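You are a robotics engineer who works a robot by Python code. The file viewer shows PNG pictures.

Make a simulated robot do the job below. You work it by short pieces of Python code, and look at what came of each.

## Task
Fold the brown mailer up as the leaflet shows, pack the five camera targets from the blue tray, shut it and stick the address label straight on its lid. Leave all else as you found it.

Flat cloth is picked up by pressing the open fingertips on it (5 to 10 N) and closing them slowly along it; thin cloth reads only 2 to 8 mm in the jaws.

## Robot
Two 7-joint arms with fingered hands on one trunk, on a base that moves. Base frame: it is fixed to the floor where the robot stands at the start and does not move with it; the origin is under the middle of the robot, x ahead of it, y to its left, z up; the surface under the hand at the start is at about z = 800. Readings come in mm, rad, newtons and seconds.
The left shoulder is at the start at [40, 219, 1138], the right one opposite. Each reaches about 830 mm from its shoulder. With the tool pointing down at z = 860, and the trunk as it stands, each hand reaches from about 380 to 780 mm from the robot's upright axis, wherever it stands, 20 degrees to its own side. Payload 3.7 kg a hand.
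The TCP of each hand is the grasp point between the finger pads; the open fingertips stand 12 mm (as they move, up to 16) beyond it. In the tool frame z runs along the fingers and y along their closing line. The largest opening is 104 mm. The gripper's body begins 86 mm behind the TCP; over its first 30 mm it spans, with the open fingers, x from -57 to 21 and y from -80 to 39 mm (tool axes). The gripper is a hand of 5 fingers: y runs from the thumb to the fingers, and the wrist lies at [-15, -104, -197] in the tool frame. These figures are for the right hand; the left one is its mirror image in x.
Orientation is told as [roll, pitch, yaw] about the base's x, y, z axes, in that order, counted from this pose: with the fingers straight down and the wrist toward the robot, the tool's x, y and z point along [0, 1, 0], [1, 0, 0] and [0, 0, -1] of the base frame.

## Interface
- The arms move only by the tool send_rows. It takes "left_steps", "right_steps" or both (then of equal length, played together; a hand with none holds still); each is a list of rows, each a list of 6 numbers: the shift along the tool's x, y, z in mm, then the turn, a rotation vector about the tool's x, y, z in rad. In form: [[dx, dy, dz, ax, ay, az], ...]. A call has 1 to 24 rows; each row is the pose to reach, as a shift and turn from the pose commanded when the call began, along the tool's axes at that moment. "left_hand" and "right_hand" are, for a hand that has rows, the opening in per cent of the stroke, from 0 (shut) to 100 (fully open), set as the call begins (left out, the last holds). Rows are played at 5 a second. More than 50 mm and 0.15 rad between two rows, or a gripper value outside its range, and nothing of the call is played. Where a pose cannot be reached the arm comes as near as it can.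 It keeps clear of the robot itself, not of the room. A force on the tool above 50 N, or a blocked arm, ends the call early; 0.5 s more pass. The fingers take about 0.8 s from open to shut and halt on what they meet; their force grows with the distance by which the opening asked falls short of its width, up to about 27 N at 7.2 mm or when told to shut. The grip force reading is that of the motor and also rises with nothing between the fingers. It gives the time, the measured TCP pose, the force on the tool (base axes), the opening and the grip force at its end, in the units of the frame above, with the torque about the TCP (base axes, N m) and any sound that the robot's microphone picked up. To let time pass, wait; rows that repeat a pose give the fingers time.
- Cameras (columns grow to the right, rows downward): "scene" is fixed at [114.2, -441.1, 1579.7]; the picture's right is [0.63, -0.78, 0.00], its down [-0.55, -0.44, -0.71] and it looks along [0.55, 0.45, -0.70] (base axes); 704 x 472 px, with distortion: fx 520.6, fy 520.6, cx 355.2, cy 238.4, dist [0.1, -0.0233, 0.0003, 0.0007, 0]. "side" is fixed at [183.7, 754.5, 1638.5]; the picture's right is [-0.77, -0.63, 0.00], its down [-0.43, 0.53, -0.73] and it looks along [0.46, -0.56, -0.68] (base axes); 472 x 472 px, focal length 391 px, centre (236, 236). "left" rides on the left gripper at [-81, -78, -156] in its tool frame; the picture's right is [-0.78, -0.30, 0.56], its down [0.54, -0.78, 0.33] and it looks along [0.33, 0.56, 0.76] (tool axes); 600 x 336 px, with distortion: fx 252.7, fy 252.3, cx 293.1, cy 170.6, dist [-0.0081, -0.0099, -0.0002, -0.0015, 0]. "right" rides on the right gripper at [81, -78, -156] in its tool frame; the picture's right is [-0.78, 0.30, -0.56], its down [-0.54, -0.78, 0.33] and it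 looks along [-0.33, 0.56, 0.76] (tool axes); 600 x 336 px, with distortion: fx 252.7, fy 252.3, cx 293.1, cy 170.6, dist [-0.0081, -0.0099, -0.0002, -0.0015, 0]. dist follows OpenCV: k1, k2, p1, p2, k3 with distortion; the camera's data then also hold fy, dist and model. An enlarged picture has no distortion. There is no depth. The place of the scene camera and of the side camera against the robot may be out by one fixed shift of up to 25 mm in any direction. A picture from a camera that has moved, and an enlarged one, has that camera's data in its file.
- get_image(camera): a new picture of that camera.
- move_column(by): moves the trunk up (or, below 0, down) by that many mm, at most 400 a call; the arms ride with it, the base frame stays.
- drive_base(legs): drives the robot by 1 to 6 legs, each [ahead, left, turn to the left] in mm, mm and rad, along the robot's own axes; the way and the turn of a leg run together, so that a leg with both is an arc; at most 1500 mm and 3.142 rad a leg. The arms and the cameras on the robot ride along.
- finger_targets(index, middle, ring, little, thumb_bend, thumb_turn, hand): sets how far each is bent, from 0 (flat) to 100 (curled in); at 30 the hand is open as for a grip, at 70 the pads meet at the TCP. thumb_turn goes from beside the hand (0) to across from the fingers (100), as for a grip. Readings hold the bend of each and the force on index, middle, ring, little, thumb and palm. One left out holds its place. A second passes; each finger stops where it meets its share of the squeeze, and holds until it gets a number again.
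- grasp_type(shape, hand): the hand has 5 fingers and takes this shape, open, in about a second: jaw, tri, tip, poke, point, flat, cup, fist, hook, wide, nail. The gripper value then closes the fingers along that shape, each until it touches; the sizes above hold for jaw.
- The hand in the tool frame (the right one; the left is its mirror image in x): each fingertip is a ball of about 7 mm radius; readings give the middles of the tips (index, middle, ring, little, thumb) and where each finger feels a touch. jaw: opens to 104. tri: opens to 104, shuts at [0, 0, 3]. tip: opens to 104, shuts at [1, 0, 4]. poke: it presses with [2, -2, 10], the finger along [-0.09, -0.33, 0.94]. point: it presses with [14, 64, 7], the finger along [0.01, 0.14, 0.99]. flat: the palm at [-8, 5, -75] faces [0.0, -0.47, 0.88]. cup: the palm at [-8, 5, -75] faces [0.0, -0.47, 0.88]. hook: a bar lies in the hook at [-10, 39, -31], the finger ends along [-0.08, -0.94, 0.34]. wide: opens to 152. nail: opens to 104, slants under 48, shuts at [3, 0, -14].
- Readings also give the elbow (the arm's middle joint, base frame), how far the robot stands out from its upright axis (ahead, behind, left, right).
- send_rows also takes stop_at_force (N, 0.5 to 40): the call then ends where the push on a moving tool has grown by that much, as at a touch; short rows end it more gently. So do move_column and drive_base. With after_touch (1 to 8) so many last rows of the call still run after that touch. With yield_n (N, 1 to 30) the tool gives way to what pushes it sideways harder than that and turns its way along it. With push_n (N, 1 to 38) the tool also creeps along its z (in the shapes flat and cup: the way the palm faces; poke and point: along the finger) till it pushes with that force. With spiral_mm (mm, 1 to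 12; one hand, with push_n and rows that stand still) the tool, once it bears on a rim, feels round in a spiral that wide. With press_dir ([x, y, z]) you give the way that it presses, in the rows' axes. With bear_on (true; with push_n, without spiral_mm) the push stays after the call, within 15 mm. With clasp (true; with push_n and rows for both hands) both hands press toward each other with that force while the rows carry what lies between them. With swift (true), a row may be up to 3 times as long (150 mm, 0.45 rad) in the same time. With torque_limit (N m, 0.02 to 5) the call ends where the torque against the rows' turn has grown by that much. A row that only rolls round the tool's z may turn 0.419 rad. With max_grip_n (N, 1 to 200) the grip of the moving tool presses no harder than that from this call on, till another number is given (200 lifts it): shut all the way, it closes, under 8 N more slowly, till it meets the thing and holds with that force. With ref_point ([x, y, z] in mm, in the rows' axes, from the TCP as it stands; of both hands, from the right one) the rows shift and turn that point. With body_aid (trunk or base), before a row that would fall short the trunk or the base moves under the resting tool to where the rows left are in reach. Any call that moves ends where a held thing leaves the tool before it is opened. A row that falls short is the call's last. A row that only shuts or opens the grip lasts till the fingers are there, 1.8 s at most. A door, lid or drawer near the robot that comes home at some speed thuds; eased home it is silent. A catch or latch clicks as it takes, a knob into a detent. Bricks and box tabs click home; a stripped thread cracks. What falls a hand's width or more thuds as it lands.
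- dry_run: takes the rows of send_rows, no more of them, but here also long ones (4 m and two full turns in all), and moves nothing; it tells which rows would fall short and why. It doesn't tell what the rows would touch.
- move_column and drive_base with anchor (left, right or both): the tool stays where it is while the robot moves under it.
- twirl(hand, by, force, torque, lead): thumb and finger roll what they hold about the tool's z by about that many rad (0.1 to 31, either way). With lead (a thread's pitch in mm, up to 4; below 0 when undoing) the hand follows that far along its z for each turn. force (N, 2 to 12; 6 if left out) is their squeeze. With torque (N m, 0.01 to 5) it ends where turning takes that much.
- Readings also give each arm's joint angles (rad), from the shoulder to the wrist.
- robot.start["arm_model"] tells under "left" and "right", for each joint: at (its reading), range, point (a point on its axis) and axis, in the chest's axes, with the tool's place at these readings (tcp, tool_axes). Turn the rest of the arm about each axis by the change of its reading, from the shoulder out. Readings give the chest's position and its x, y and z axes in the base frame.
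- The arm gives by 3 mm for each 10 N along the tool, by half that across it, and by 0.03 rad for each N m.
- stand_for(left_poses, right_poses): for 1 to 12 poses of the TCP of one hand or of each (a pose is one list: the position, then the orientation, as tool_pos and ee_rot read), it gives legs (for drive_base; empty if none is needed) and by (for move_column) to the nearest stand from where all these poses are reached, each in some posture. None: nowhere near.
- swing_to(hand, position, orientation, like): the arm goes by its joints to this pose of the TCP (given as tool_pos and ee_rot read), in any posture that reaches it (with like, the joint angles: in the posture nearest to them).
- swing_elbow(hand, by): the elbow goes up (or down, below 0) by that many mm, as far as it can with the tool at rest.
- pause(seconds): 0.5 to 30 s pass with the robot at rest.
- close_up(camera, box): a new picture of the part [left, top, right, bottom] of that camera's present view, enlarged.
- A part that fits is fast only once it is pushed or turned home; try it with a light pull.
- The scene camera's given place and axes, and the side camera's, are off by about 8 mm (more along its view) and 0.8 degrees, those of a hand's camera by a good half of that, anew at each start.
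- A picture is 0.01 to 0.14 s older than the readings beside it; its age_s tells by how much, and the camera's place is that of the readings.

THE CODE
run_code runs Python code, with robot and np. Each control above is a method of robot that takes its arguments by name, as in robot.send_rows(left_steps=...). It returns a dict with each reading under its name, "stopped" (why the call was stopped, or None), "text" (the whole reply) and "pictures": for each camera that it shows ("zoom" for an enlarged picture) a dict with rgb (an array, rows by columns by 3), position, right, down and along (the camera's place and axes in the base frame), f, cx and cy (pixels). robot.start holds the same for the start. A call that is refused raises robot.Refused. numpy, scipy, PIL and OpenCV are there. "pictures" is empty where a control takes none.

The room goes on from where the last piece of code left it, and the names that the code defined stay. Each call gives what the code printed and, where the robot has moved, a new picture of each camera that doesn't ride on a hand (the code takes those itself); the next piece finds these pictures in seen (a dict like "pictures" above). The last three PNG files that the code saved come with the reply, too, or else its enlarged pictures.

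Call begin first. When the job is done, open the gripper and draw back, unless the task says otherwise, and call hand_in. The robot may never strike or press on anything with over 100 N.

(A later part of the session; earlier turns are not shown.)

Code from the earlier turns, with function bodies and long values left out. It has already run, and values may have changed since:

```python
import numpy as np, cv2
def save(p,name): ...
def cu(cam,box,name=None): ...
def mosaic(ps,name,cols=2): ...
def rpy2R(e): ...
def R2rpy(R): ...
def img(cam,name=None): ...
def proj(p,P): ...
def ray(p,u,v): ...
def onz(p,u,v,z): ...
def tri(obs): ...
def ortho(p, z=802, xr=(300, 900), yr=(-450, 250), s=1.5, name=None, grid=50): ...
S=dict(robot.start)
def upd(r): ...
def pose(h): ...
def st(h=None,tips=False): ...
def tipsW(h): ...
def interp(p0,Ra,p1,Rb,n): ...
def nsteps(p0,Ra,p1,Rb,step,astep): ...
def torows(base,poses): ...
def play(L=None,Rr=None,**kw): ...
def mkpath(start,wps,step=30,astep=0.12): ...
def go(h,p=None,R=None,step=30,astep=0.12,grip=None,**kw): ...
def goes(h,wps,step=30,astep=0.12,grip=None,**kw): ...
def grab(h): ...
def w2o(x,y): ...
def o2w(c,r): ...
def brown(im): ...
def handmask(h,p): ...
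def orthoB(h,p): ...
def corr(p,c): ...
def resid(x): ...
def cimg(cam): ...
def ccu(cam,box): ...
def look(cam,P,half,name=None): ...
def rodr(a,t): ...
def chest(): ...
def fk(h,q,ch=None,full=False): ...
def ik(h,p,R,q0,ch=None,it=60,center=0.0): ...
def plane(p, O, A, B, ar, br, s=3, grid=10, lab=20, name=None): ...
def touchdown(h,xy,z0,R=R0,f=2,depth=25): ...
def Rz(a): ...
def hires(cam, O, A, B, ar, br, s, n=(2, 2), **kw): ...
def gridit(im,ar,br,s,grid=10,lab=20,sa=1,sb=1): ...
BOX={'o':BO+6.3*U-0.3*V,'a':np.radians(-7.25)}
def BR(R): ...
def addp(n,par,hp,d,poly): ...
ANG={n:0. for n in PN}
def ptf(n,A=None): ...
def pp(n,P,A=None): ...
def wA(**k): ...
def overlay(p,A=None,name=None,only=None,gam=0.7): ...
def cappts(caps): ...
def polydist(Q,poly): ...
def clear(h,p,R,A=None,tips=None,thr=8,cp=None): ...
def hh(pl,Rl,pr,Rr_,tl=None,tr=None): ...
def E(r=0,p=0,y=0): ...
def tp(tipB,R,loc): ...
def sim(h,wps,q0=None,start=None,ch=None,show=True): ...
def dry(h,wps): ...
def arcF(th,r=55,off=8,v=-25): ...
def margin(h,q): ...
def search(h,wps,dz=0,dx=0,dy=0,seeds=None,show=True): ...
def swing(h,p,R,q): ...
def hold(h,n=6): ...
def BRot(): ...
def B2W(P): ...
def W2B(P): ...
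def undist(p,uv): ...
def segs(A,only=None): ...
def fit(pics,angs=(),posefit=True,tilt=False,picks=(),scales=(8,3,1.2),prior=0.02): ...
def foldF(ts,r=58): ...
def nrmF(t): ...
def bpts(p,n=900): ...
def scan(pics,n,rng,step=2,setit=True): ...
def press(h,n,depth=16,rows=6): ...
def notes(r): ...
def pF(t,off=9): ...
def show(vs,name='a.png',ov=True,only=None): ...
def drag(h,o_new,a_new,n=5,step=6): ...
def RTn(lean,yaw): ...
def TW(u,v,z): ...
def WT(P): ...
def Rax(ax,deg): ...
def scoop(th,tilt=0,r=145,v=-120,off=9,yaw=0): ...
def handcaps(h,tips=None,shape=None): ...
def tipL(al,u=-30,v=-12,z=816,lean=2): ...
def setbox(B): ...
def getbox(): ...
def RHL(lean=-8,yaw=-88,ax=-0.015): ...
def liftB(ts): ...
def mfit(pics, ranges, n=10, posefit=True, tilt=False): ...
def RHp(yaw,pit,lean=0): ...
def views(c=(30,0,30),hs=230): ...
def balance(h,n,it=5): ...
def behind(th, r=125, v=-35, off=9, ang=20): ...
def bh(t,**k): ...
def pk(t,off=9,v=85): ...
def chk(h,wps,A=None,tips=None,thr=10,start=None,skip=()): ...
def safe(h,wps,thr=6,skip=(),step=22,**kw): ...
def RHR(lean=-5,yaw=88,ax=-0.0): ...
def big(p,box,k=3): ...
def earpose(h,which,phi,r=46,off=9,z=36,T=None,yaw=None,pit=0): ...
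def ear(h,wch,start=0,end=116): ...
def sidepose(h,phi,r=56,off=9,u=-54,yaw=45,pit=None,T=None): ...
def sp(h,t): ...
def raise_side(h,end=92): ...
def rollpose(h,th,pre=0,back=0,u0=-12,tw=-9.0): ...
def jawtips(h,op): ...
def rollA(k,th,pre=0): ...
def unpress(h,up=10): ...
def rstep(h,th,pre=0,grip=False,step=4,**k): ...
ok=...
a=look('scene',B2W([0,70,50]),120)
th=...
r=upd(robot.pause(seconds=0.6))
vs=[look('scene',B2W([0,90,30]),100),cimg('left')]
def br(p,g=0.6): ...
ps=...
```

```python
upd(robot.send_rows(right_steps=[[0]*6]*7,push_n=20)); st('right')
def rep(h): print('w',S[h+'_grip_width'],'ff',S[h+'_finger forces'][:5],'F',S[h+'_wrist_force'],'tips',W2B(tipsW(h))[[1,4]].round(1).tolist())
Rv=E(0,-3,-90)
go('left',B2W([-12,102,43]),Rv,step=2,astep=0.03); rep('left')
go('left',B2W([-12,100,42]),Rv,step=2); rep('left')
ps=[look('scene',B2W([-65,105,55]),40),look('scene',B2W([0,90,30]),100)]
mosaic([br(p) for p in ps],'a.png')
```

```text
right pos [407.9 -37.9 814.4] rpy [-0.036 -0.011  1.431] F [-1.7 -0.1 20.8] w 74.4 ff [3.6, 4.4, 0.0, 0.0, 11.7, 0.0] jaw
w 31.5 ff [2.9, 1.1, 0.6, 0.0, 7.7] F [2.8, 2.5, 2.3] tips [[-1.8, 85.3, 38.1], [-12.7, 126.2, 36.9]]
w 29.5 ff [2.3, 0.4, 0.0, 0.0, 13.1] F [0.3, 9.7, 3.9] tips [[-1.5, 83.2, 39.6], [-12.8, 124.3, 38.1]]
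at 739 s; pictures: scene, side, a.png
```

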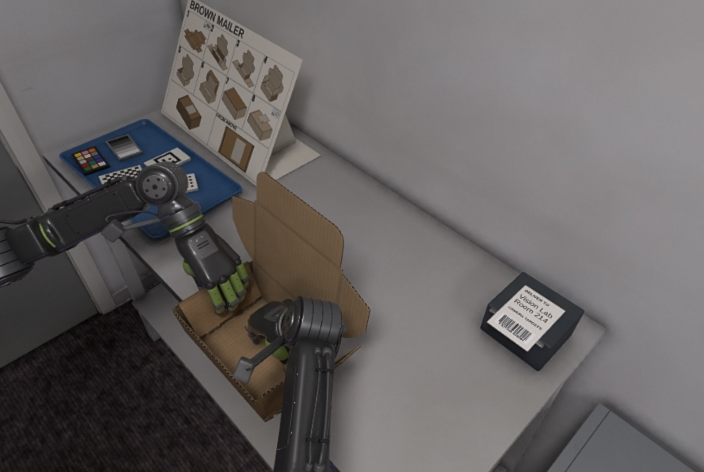

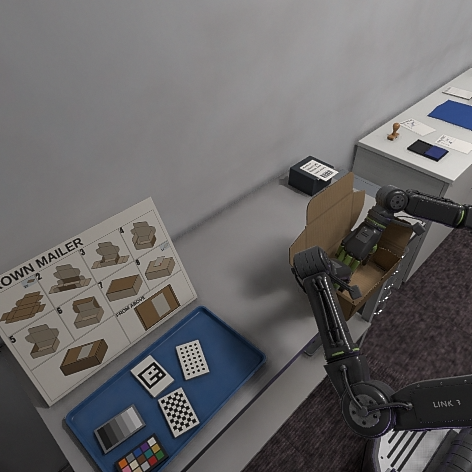

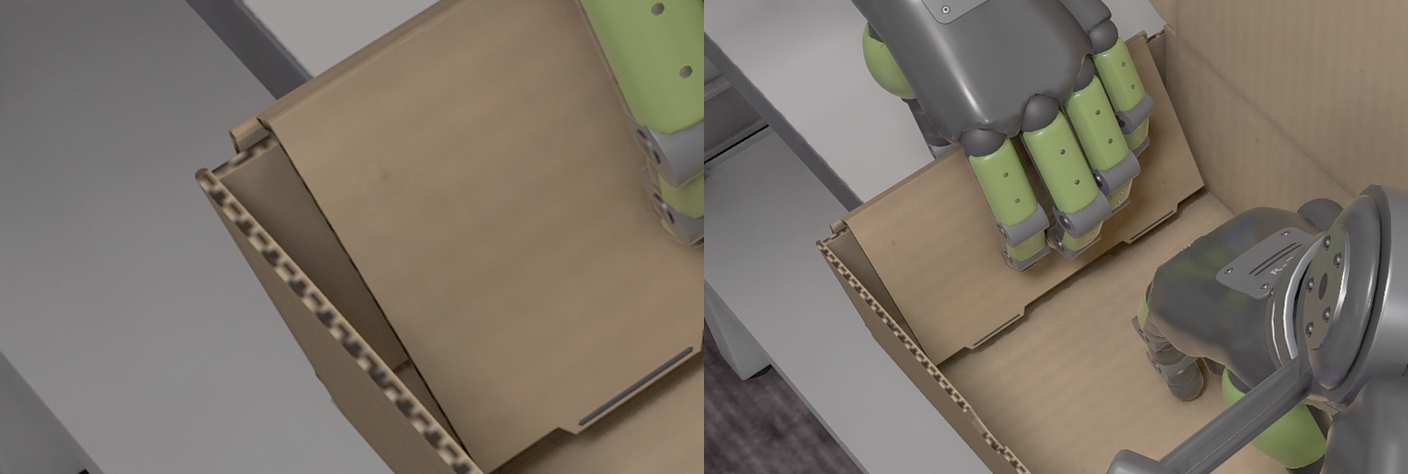

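```python
go('left',B2W([-12,101.5,41]),Rv,step=2,max_grip_n=25); rep('left'); print(S['left_bend'])
for b in (64,68,72):
    r=upd(robot.finger_targets(index=b,middle=b,ring=b,hand='left')); print(b,notes(r),S['left_bend']); rep('left')
    if sum(S['left_finger forces'][:4])>12: break
ps=[look('scene',B2W([-65,105,45]),50),look('scene',B2W([0,90,30]),100)]
mosaic([br(p) for p in ps],'a.png')
```

```text
w 23.0 ff [6.4, 2.4, 1.2, 0.0, 24.4] F [-0.1, 13.4, 3.8] tips [[-1.2, 86.9, 38.7], [-12.6, 121.9, 37.9]]
[63.0, 63.0, 64.0, 64.0, 60.0, 100.0]
64  [63.0, 63.0, 65.0, 64.0, 60.0, 100.0]
w 20.1 ff [5.9, 7.2, 1.0, 0.1, 25.7] F [-1.0, 12.1, 5.5] tips [[-1.6, 87.7, 36.6], [-13.2, 122.5, 38.0]]
at 741 s; pictures: scene, side, a.png
```

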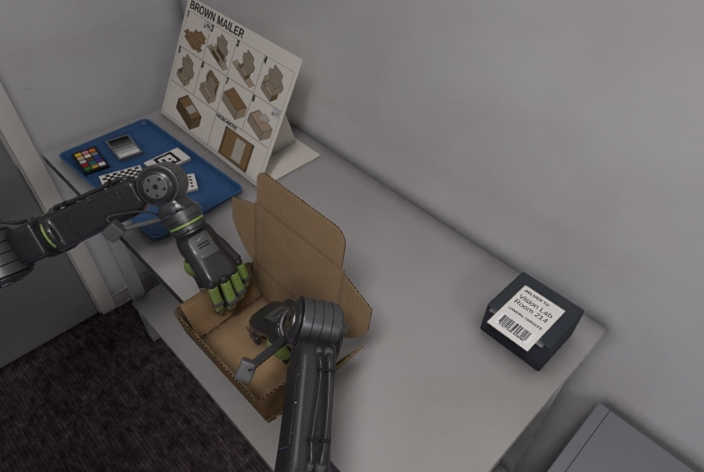

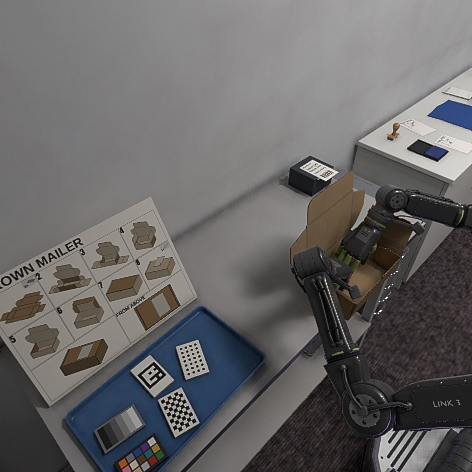

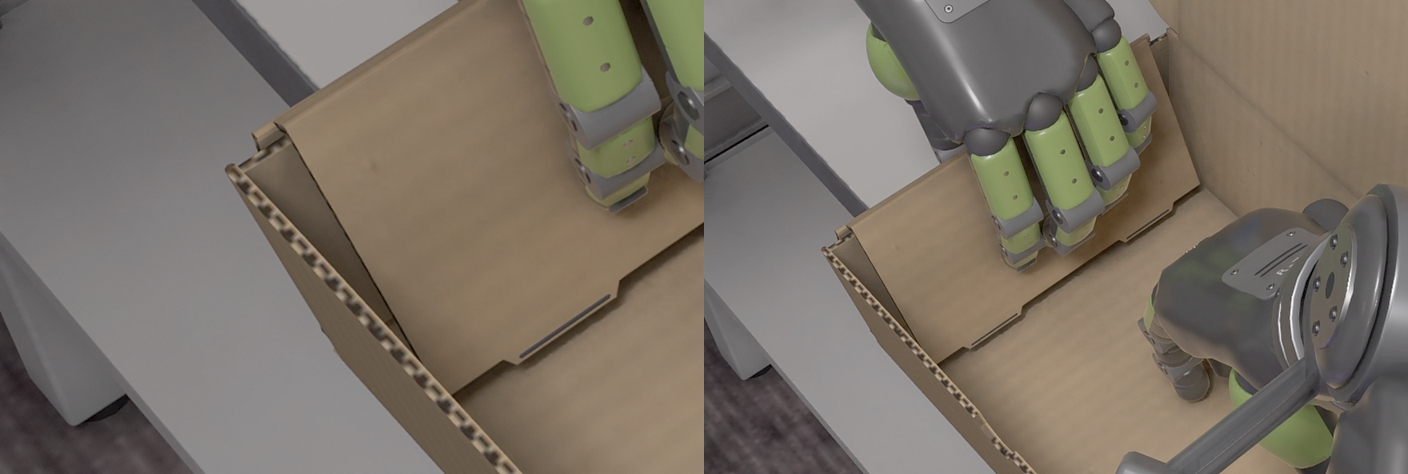

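```python
Q1=look('scene',B2W([-45,100,30]),45); Q2=look('right',B2W([-45,100,30]),50); Q3=look('left',B2W([-65,110,55]),35); Q4=look('scene',B2W([50,100,30]),45)
r=upd(robot.finger_targets(index=61,middle=61,ring=61,thumb_bend=57,hand='left')); rep('left'); print(S['left_bend'])
vs=views((0,0,60),200); ANG.update(rollA('L',158)); ANG['B']=87; fit(vs,['B','F'],scales=(3,1.2))
mosaic([br(p) for p in (Q1,Q2,Q3,Q4)],'a.png')
```

```text
w 27.3 ff [0.1, 0.9, 0.0, 0.0, 5.7] F [1.3, 4.2, 0.6] tips [[0.2, 84.0, 36.3], [-8.1, 122.8, 35.2]]
[62.0, 64.0, 61.0, 64.0, 58.0, 100.0]
  fit o [406.7  -1.1 801. ] a -4.97 tilt [0. 0.] {'B': np.float64(82.4), 'F': np.float64(83.1)} med 1.46 in 0.6
at 743 s; pictures: scene, side, a.png
```

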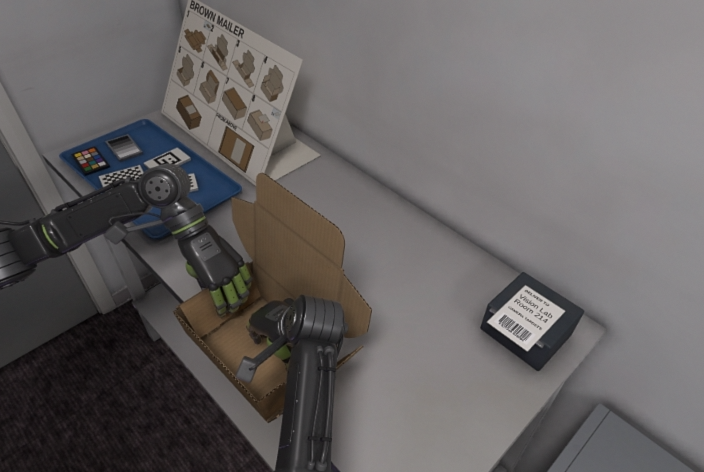

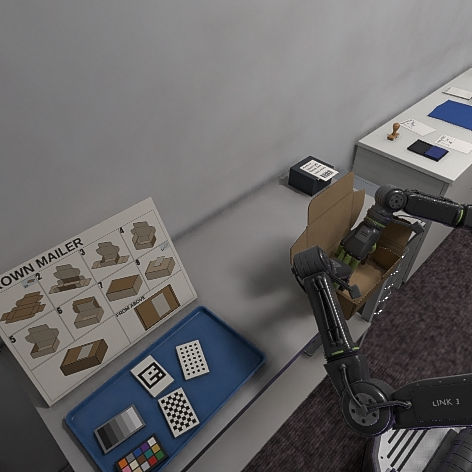

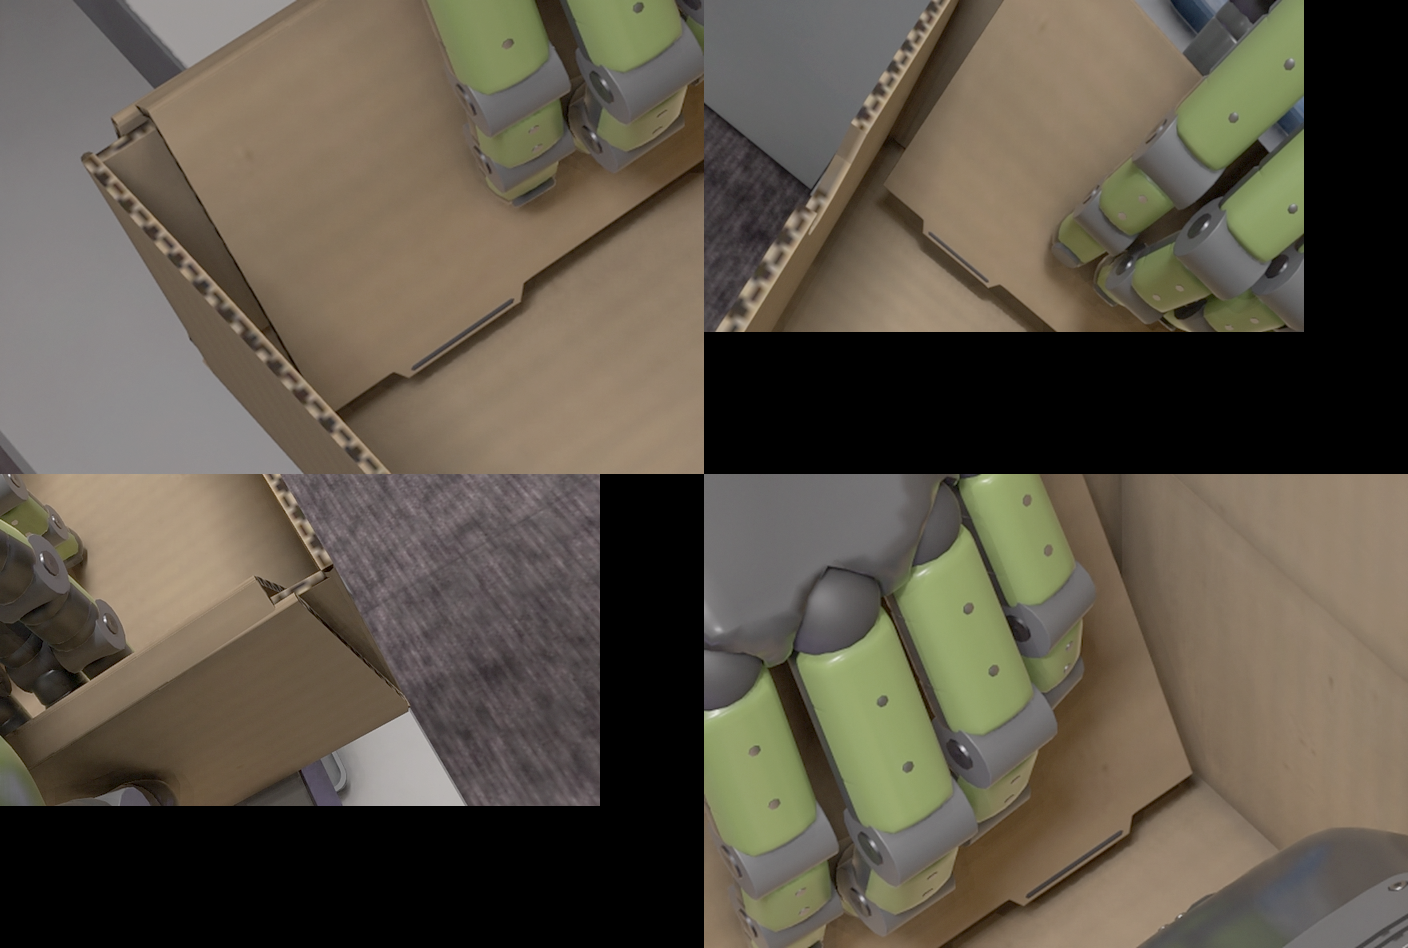

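```python
for a,b in [((410,377),(221,232)),((521,302),(288,289)),((394,372),(219,218))]:
    X,e=tri([(Q1,*a),(Q2,*b)]); print(W2B(X).round(1),np.round(e,1))
def onplane(p,uv,axis,val):
    o,d=ray(p,*uv); o=W2B(o); d=d@BRot(); return (o+d*(val-o[axis])/d[axis]).round(1)
print('tab corners on u=-51,-25:',onplane(Q1,(410,377),0,-50.5),onplane(Q1,(521,302),0,-25.5),onplane(Q2,(221,232),0,-50.5))
print('flap corner',onplane(Q2,(182,190),0,-66),onplane(Q4,(489,301),0,66))
print('wall top corner',onplane(Q1,(112,118),0,-73),'spine corner',onplane(Q1,(137,106),0,-69),onplane(Q1,(151,119),0,-69))
X,e=tri([(Q1,112,120),(Q3,277,612-474)]); print(W2B(X).round(1),e)
X,e=tri([(Q1,85,154),(Q3,331,568-474)]); print('front wall top corner',W2B(X).round(1),e)
```

```text
[-51.5  77.8  13.7] [1.4 1.4]
[-27.   78.9  12.1] [0.9 0.9]
[-53.9  78.9  16.1] [1.7 1.7]
tab corners on u=-51,-25: [-50.5  77.1  15.1] [-25.5  80.1  10.3] [-50.5  89.9   3.6]
flap corner [-66.   91.2   5.1] [66.  80.3 13.1]
wall top corner [-73.  113.9  77.6] spine corner [-69.  111.8  79.3] [-69.  107.1  80.1]
[-70.5 114.7  76.6] [2.454169300205354, 2.454169300205301]
front wall top corner [-79.9 112.   75.7] [0.021475778429481118, 0.021475778429445626]
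at 743 s; pictures: none, as the robot has not moved
```

```python
def rep(h): print('w',S[h+'_grip_width'],'ff',S[h+'_finger forces'][:5],'F',S[h+'_wrist_force'],'tips',W2B(tipsW(h))[[1,4]].round(1).tolist(),'bend',S[h+'_bend'][:5])
Rv=E(0,-3,-90)
go('left',B2W([-12,99,41]),Rv,step=2,grip=38,max_grip_n=25); upd(robot.pause(seconds=0.5)); rep('left')
go('left',B2W([-12,99,27]),Rv,step=3); rep('left')
A1=look('scene',B2W([-45,100,30]),45)
for op,v in [(33,99.3),(28,101.8),(24,104),(20,106)]:
    r=go('left',B2W([-12,v,27]),Rv,step=0.7,grip=op); upd(robot.pause(seconds=0.5)); print(op,end=' '); rep('left')
    if sum(S['left_finger forces'][:4])>9: break
print(S.get('left_touch'))
mosaic([br(A1),br(look('scene',B2W([-45,100,30]),45))],'a.png')
```

```text
w 34.6 ff [0.0, 0.2, 0.3, 0.1, 1.4] F [0.0, 0.7, 0.6] tips [[-3.9, 74.8, 36.8], [-13.8, 122.7, 35.7]] bend [58.0, 58.0, 60.0, 61.0, 56.0]
w 37.3 ff [0.2, 0.7, 0.0, 0.1, 0.3] F [-0.1, -0.3, 0.9] tips [[-0.4, 72.7, 24.8], [-11.5, 124.2, 23.5]] bend [56.0, 56.0, 58.0, 61.0, 56.0]
33 w 33.1 ff [0.1, 0.5, 0.1, 0.1, 1.3] F [0.8, 0.2, 1.3] tips [[-1.2, 76.7, 24.1], [-12.3, 123.9, 22.1]] bend [58.0, 58.0, 58.0, 61.0, 57.0]
28 w 27.3 ff [0.0, 0.5, 0.0, 0.1, 1.7] F [0.1, 1.1, 1.1] tips [[-2.0, 80.6, 25.6], [-13.4, 122.8, 22.9]] bend [59.0, 60.0, 59.0, 63.0, 59.0]
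24 w 24.4 ff [0.1, 0.7, 0.0, 0.0, 0.9] F [-0.6, 0.8, 1.2] tips [[-0.4, 83.4, 25.1], [-12.0, 122.2, 23.7]] bend [61.0, 61.0, 58.0, 65.0, 61.0]
20 w 19.1 ff [0.3, 0.5, 0.1, 0.0, 0.2] F [0.2, -0.4, -0.1] tips [[-0.9, 91.6, 23.6], [-11.7, 124.2, 22.5]] bend [63.0, 63.0, 59.0, 67.0, 63.0]
[[-5.6, 10.6, 4.3], [10.8, 9.5, 4.6], None, None, [0.3, -9.5, 2.9]]
at 754 s; pictures: scene, side, a.png
```

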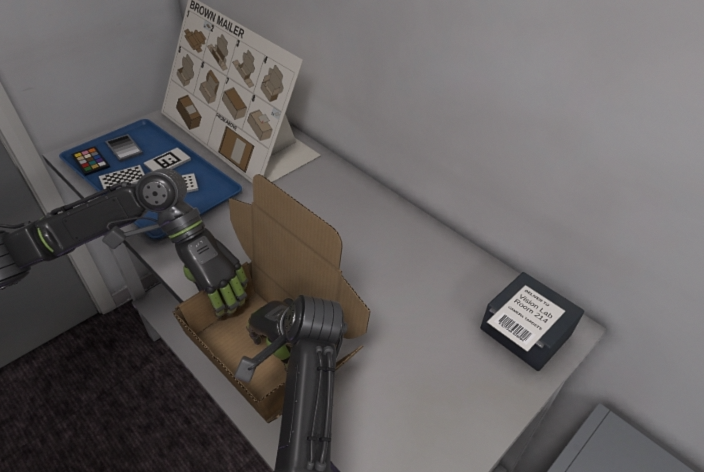

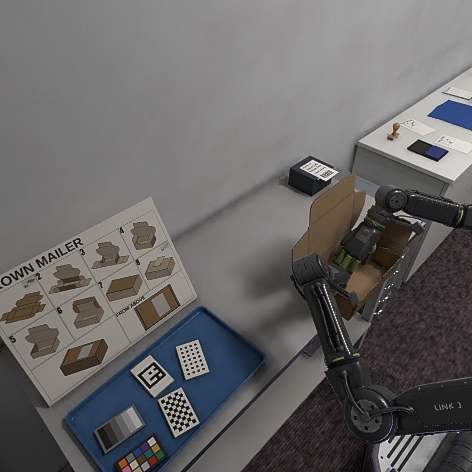

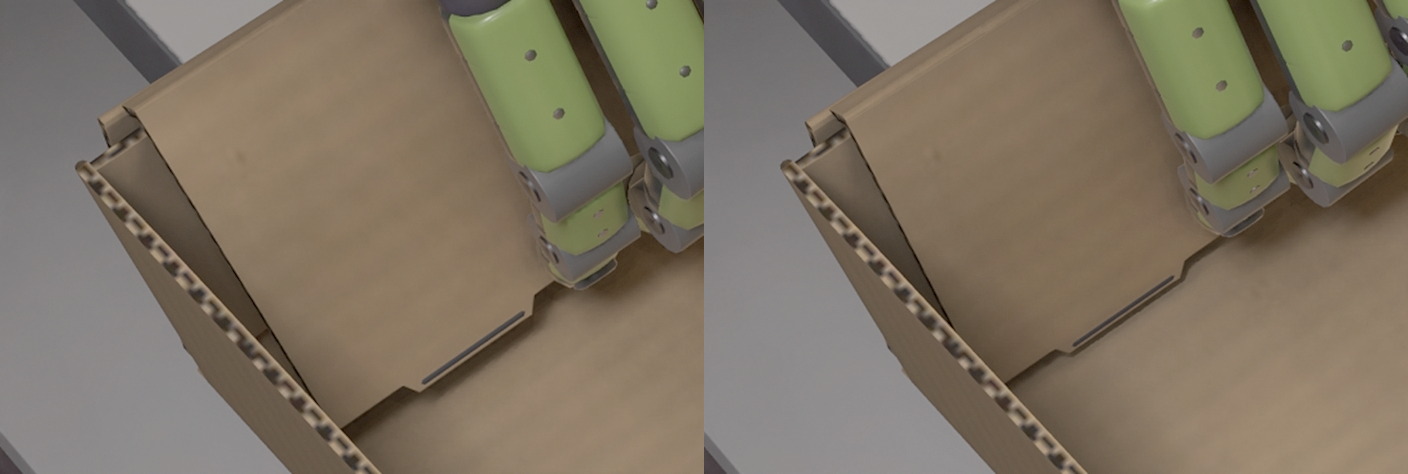

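```python
for op,v in [(16,107.5),(12.5,109.3),(9,111),(5.5,112.3),(2,112.5)]:
    r=go('left',B2W([-12,v,27]),Rv,step=0.7,grip=op); r2=upd(robot.pause(seconds=0.5)); print(op,notes(r2),end=' '); rep('left')
    if sum(S['left_finger forces'][:4])>9: break
mosaic([br(look('scene',B2W([-45,105,25]),45)),br(look('scene',B2W([0,105,35]),100))],'a.png')
```

```text
16  w 16.2 ff [0.1, 0.5, 0.0, 0.0, 1.5] F [-0.4, 0.5, 1.3] tips [[-0.8, 92.2, 22.2], [-12.1, 122.8, 21.8]] bend [65.0, 64.0, 60.0, 68.0, 64.0]
12.5  w 12.9 ff [0.3, 0.6, 0.0, 0.4, 1.2] F [0.3, -0.1, 0.2] tips [[-1.8, 96.4, 23.6], [-12.2, 123.2, 24.7]] bend [65.0, 66.0, 60.0, 69.0, 65.0]
9  w 11.2 ff [1.6, 1.5, 0.0, 0.5, 5.6] F [-1.2, 2.5, -0.2] tips [[-1.6, 101.9, 24.3], [-11.4, 121.5, 23.0]] bend [69.0, 69.0, 62.0, 69.0, 66.0]
5.5  w 7.5 ff [2.8, 2.8, 0.1, 2.0, 8.0] F [0.9, -0.2, 0.5] tips [[-2.1, 102.2, 26.5], [-12.6, 121.1, 25.1]] bend [69.0, 69.0, 67.0, 69.0, 67.0]
2  w 6.0 ff [6.3, 4.7, 0.8, 3.2, 13.5] F [0.2, -1.8, 2.0] tips [[-0.3, 101.5, 25.7], [-12.3, 121.9, 25.0]] bend [69.0, 69.0, 68.0, 70.0, 68.0]
at 762 s; pictures: scene, side, a.png
```

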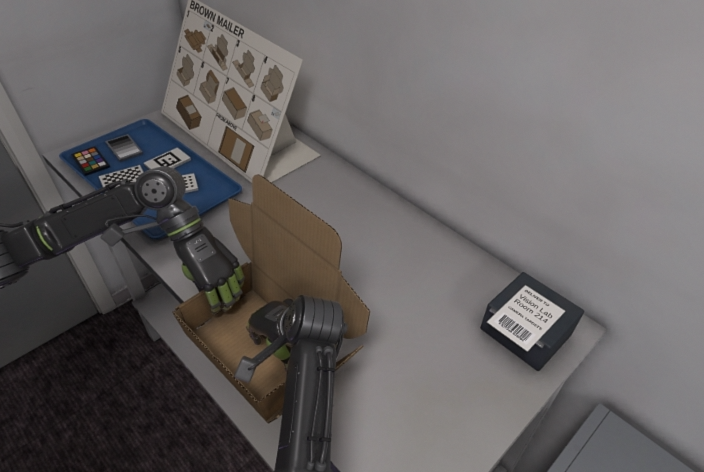

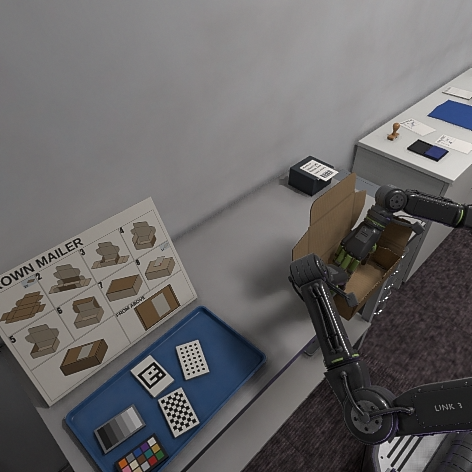

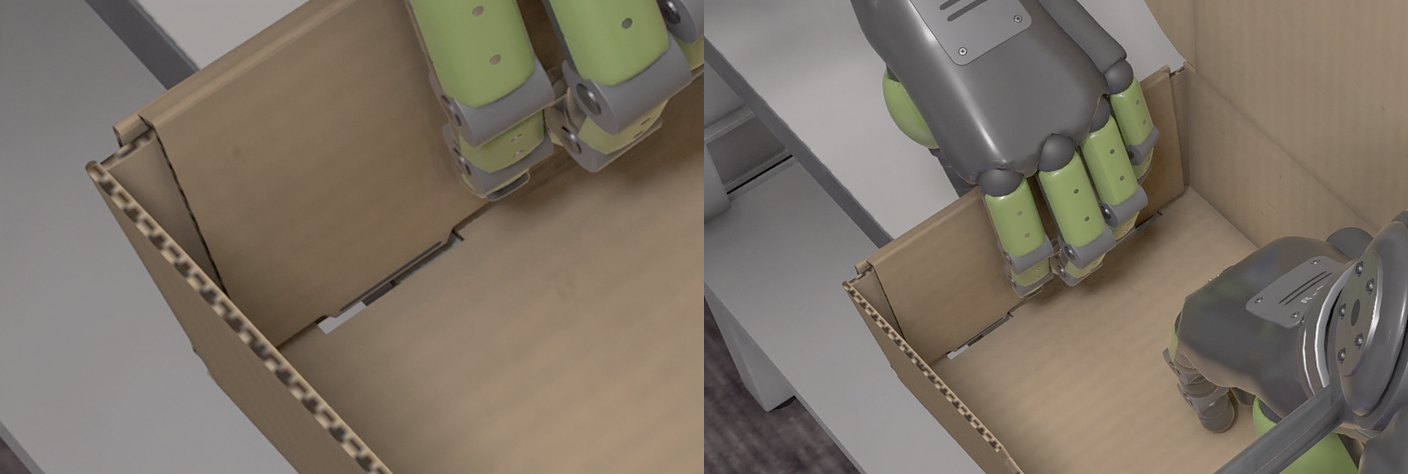

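```python
A1=br(look('scene',B2W([-38,108,3]),22)); A2=br(look('right',B2W([-38,108,3]),22))
for dz in (1.5,3):
    r=go('left',B2W([-12,112.5,27-dz]),Rv,step=0.7); r2=upd(robot.pause(seconds=0.5)); print(notes(r2),end=' '); rep('left')
print(r['text'][-300:])
mosaic([A1,br(look('scene',B2W([-38,108,3]),22)),A2,br(look('right',B2W([-38,108,3]),22))],'a.png')
```

```text
w 7.1 ff [7.8, 6.6, 1.5, 4.1, 17.2] F [1.1, -3.2, 5.3] tips [[-2.1, 102.9, 25.1], [-12.1, 120.7, 25.6]] bend [69.0, 69.0, 69.0, 70.0, 68.0]
 w 6.9 ff [6.6, 7.3, 1.3, 3.5, 15.7] F [0.8, -3.6, 9.7] tips [[-2.8, 102.3, 24.1], [-12.8, 121.0, 24.3]] bend [69.0, 69.0, 68.0, 70.0, 68.0]
n about the tool's z of: [2.269, -2.094]
trunk travel left (down, up): [-345.0, 126.0]
robot x, y, heading: [-101.9, 12.8, -0.126]
stands out: [570.0, 377.0, 470.0, 362.0]
chest position: [-99.6, 12.2, 1108.0]
chest axes: [[0.9921, -0.1257, 0.0004], [0.1257, 0.9921, -0.0001], [-0.0004, 0.0001, 1.0]]
at 766 s; pictures: scene, side, a.png
```

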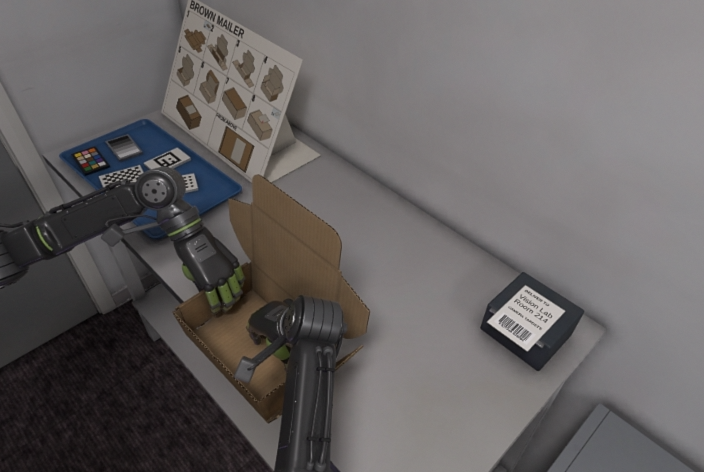

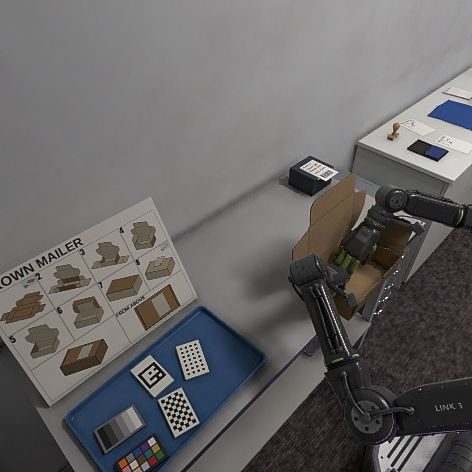

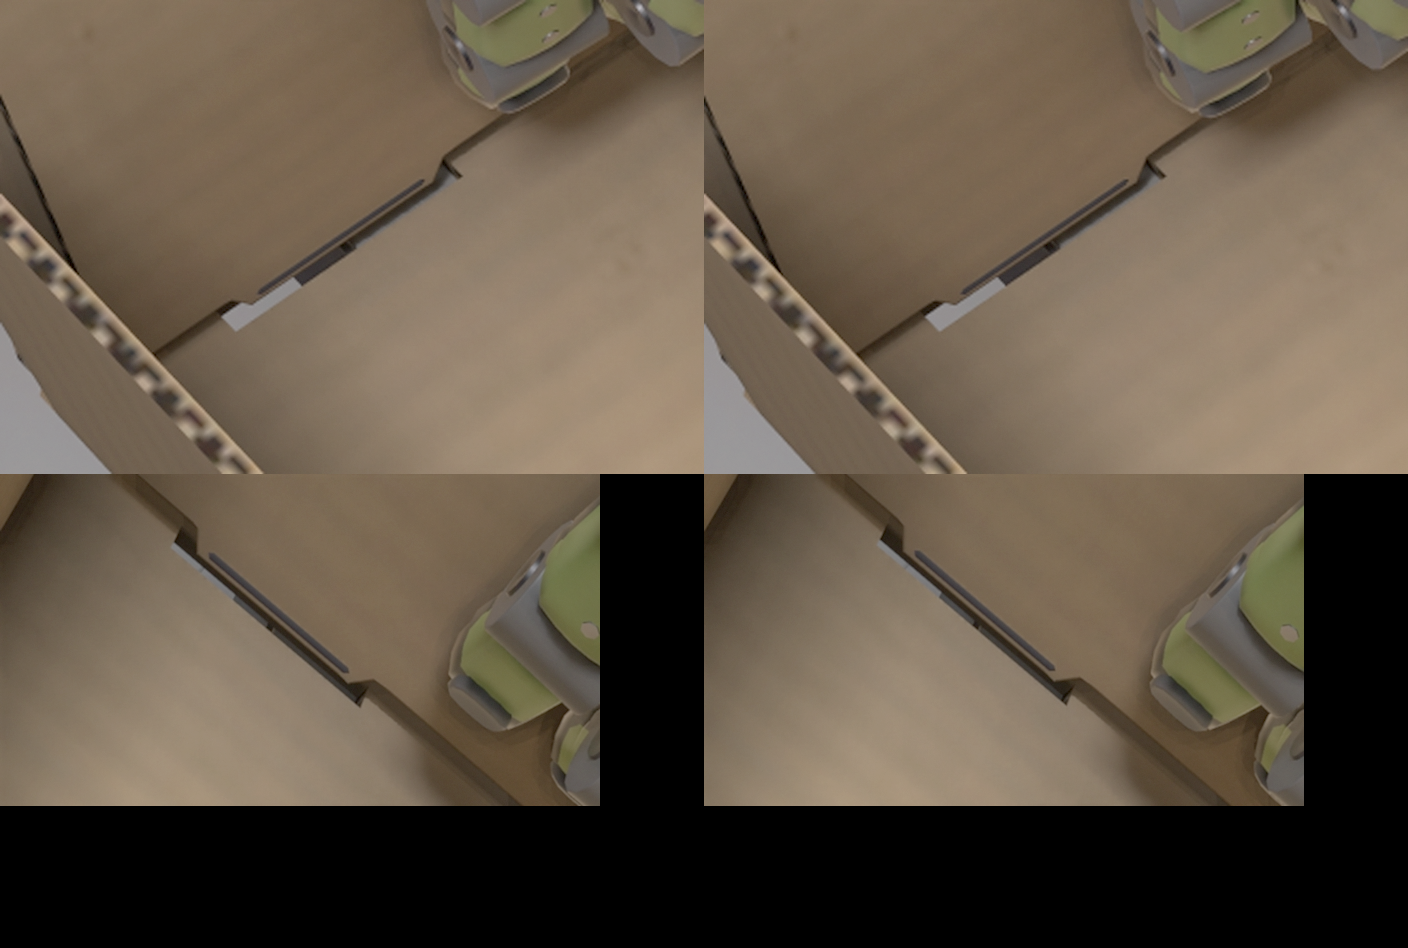

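```python
r=go('left',B2W([-12,110,26]),Rv,step=0.7,grip=14); r2=upd(robot.pause(seconds=0.8)); print(notes(r2),end=' '); rep('left')
mosaic([br(look('scene',B2W([-38,108,3]),22)),br(look('scene',B2W([-68,110,70]),16)),br(look('left',B2W([-68,110,70]),16))],'a.png')
```

```text
w 13.7 ff [0.4, 0.5, 0.0, 0.1, 0.1] F [-0.4, 0.3, -0.2] tips [[-1.4, 99.3, 19.2], [-11.2, 123.9, 17.7]] bend [65.0, 66.0, 65.0, 67.0, 65.0]
at 769 s; pictures: scene, side, a.png
```

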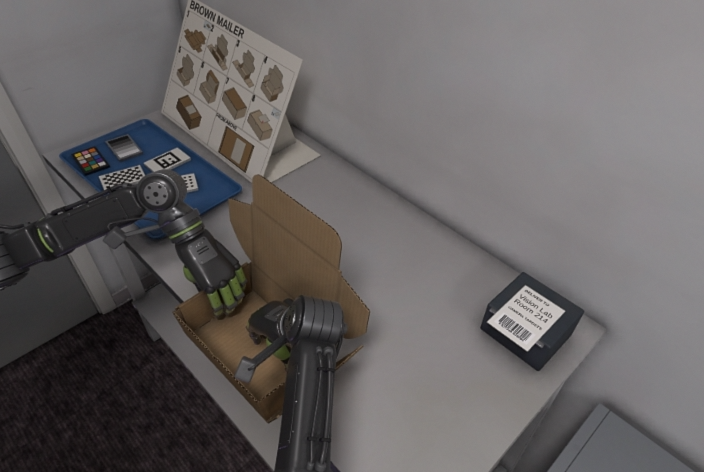

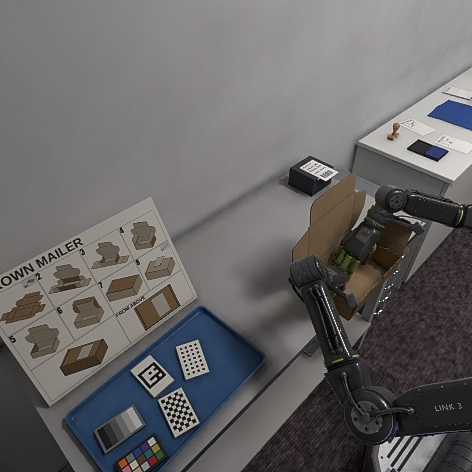

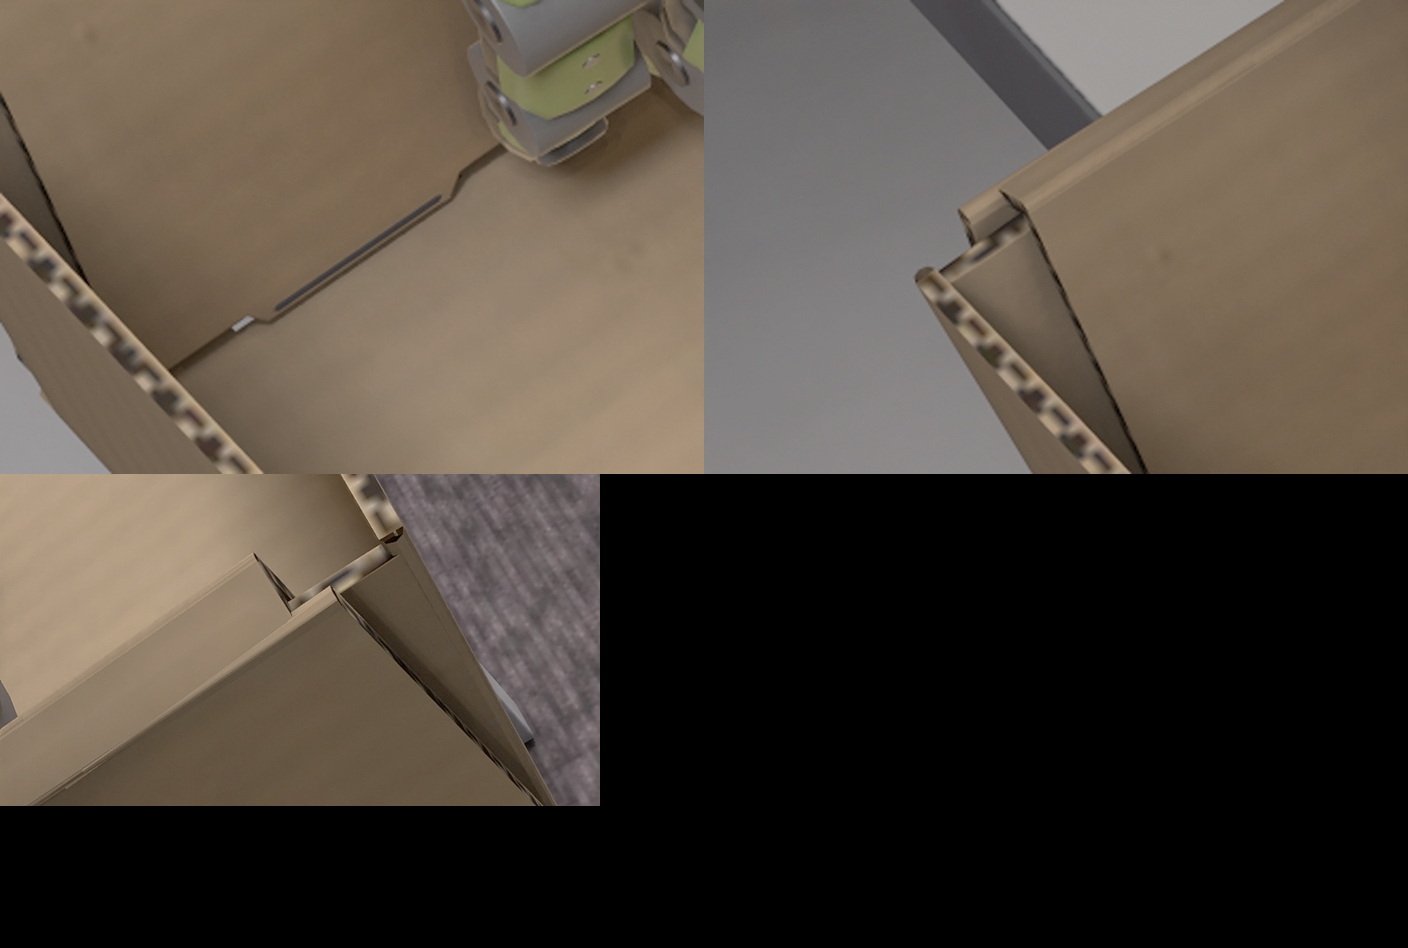

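```python
go('left',B2W([-12,110,36]),Rv,step=3); go('left',B2W([-12,112,36]),Rv,step=0.7,grip=5.5); upd(robot.pause(seconds=0.6)); rep('left')
ims=[br(look('scene',B2W([-38,108,3]),22))]
for dz in (3,6,9,12):
    r=go('left',B2W([-12,112,36-dz]),Rv,step=1.5); r2=upd(robot.pause(seconds=0.5)); print(notes(r2),end=' '); rep('left')
    if dz in(6,12): ims.append(br(look('scene',B2W([-38,108,3]),22)))
    if S['left_wrist_force'][2]>22: break
ims.append(br(look('scene',B2W([-68,110,70]),16)))
mosaic(ims,'a.png')
```

```text
w 8.5 ff [4.9, 2.3, 2.3, 0.7, 10.7] F [1.4, 0.4, -2.0] tips [[-2.1, 101.6, 31.7], [-12.3, 122.4, 32.6]] bend [70.0, 69.0, 69.0, 70.0, 67.0]
 w 8.1 ff [2.8, 1.2, 2.0, 0.9, 6.4] F [0.3, -0.2, 0.2] tips [[-1.3, 102.2, 32.0], [-12.3, 122.4, 32.4]] bend [68.0, 68.0, 69.0, 70.0, 67.0]
 w 7.7 ff [3.2, 2.4, 2.1, 0.7, 9.7] F [-0.8, 0.6, 7.0] tips [[0.1, 103.0, 32.1], [-10.7, 121.8, 31.9]] bend [69.0, 69.0, 69.0, 70.0, 67.0]
 w 8.0 ff [3.9, 2.6, 2.2, 0.3, 11.4] F [1.1, 2.3, 9.6] tips [[-0.6, 100.4, 26.6], [-11.8, 120.8, 26.9]] bend [69.0, 69.0, 69.0, 69.0, 67.0]
 w 8.6 ff [4.7, 3.6, 1.8, 0.7, 10.7] F [1.1, -0.6, 9.4] tips [[-0.9, 101.7, 21.5], [-12.1, 122.0, 22.0]] bend [68.0, 69.0, 69.0, 69.0, 67.0]
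at 780 s; pictures: scene, side, a.png
```

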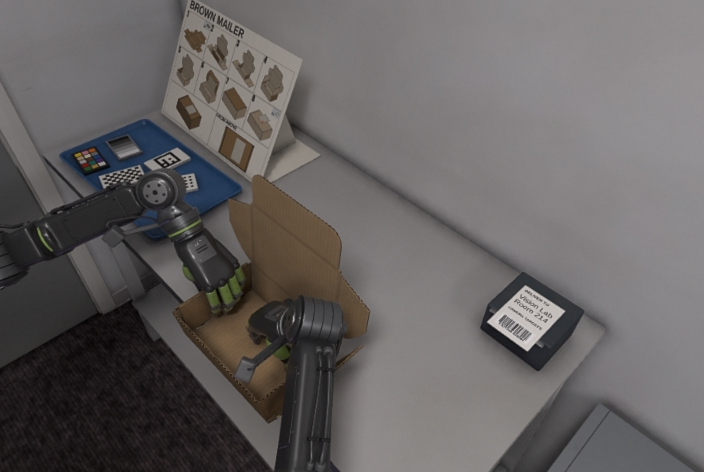

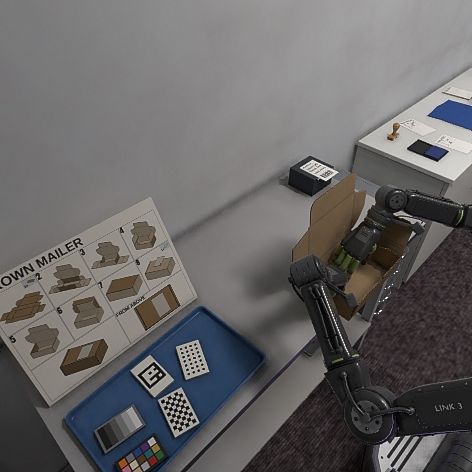

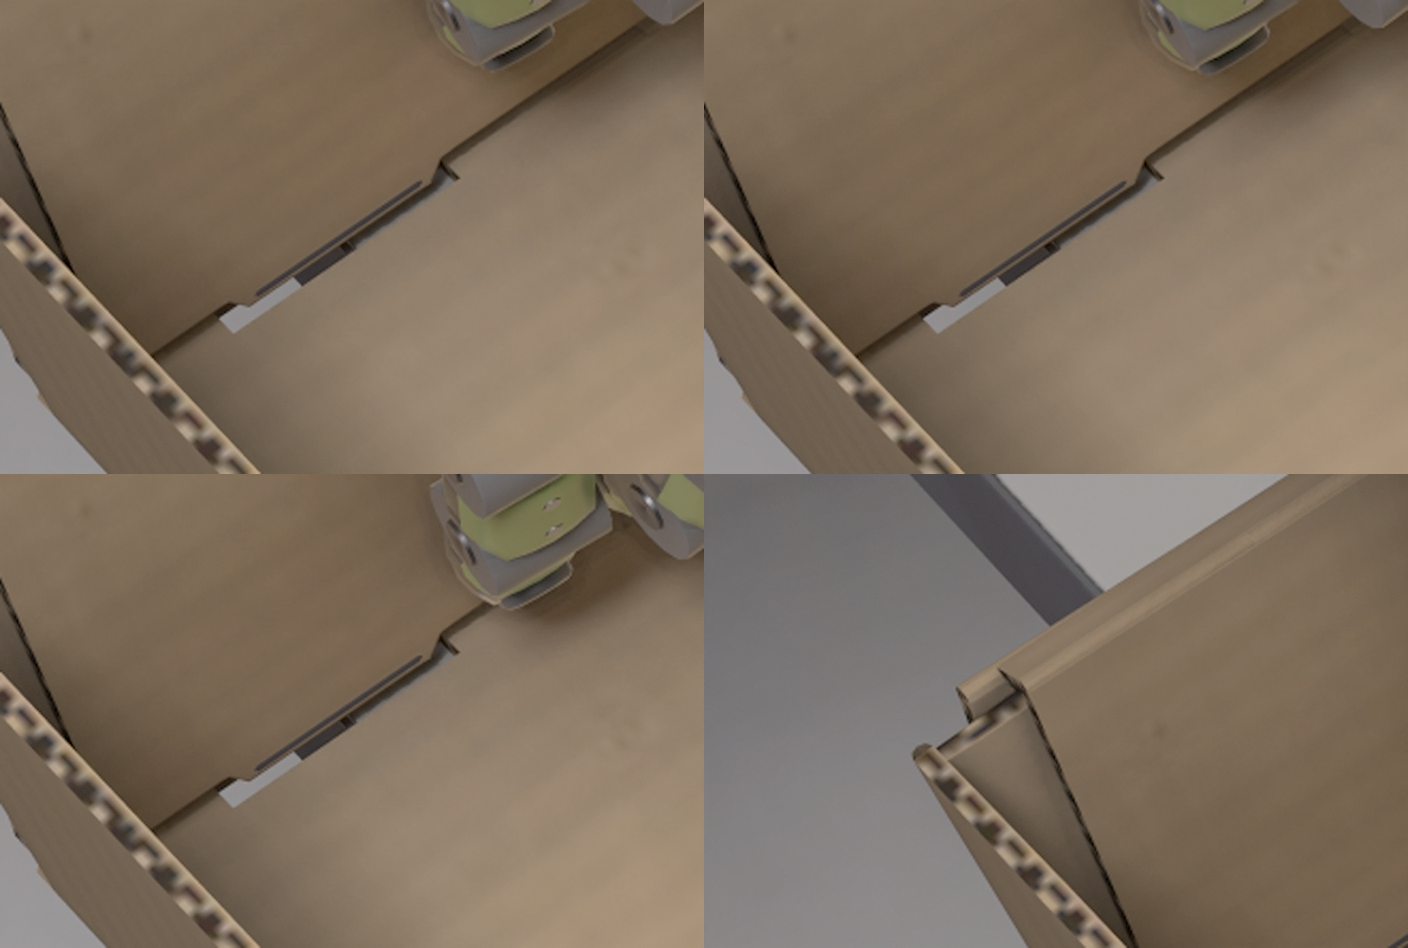

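```python
p,R=pose('left'); go('left',p+[0,0,0.5],R,step=1); rep('left')
unpress('right',16); st('right')
p,R=pose('left'); d=BR(np.eye(3))@[60,0,0]
pr_,Rr_=pose('right')
play(L=mkpath((p,R),[(p+d,R)],5),Rr=mkpath((pr_,Rr_),[(pr_+d,Rr_)],5)); rep('left')
BOX['o']=BOX['o']+d; ANG.update(rollA('L',180))
vs=views((0,0,60),200); fit(vs,['B','F','SR']); print(WT(BOX['o']))
go('right',B2W([-5,-35,165]),None,step=15)
safe('right',[(B2W([-70,-60,175]),E(0,-20,45))])
upd(robot.grasp_type(shape='poke',hand='right')); PK=np.array(S['right_fingertips'])
RP=E(0,-28,10); w=(tp([-54,110,86],RP,PK[0]),RP)
print(hh(*pose('left'),*w),clear('right',*w,thr=10),dry('right',[(w[0]+[0,0,60],RP),w])); show(vs)
```

```text
w 8.6 ff [4.5, 3.5, 1.9, 0.7, 10.9] F [2.7, 0.4, 9.4] tips [[-0.9, 101.7, 21.5], [-12.1, 122.0, 22.0]] bend [68.0, 69.0, 69.0, 69.0, 67.0]
right pos [409.2 -39.4 829.3] rpy [-0.034 -0.011  1.433] F [ 0.3 -0.1  0.6] w 76.0 ff [0.0, 0.0, 0.0, 0.0, 0.1, 0.0] jaw
w 7.9 ff [4.1, 2.7, 0.6, 0.1, 7.2] F [-2.6, -0.7, 7.7] tips [[57.4, 102.6, 20.2], [45.1, 121.1, 20.0]] bend [68.0, 69.0, 69.0, 70.0, 67.0]
  fit o [468.6  -6.7 801. ] a -1.13 tilt [0. 0.] {'B': np.float64(83.6), 'F': np.float64(83.1), 'SR': np.float64(62.8)} med 1.22 in 0.63
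[102.28178053   1.49374411 801.        ]
(17, 'palm', 'm1') {'FEL:i3': 6, 'SL:i3': 5, 'PL:i3': 4, 'IL:i3': 4} every row is in reach
at 792 s; pictures: scene, side, a.png
```

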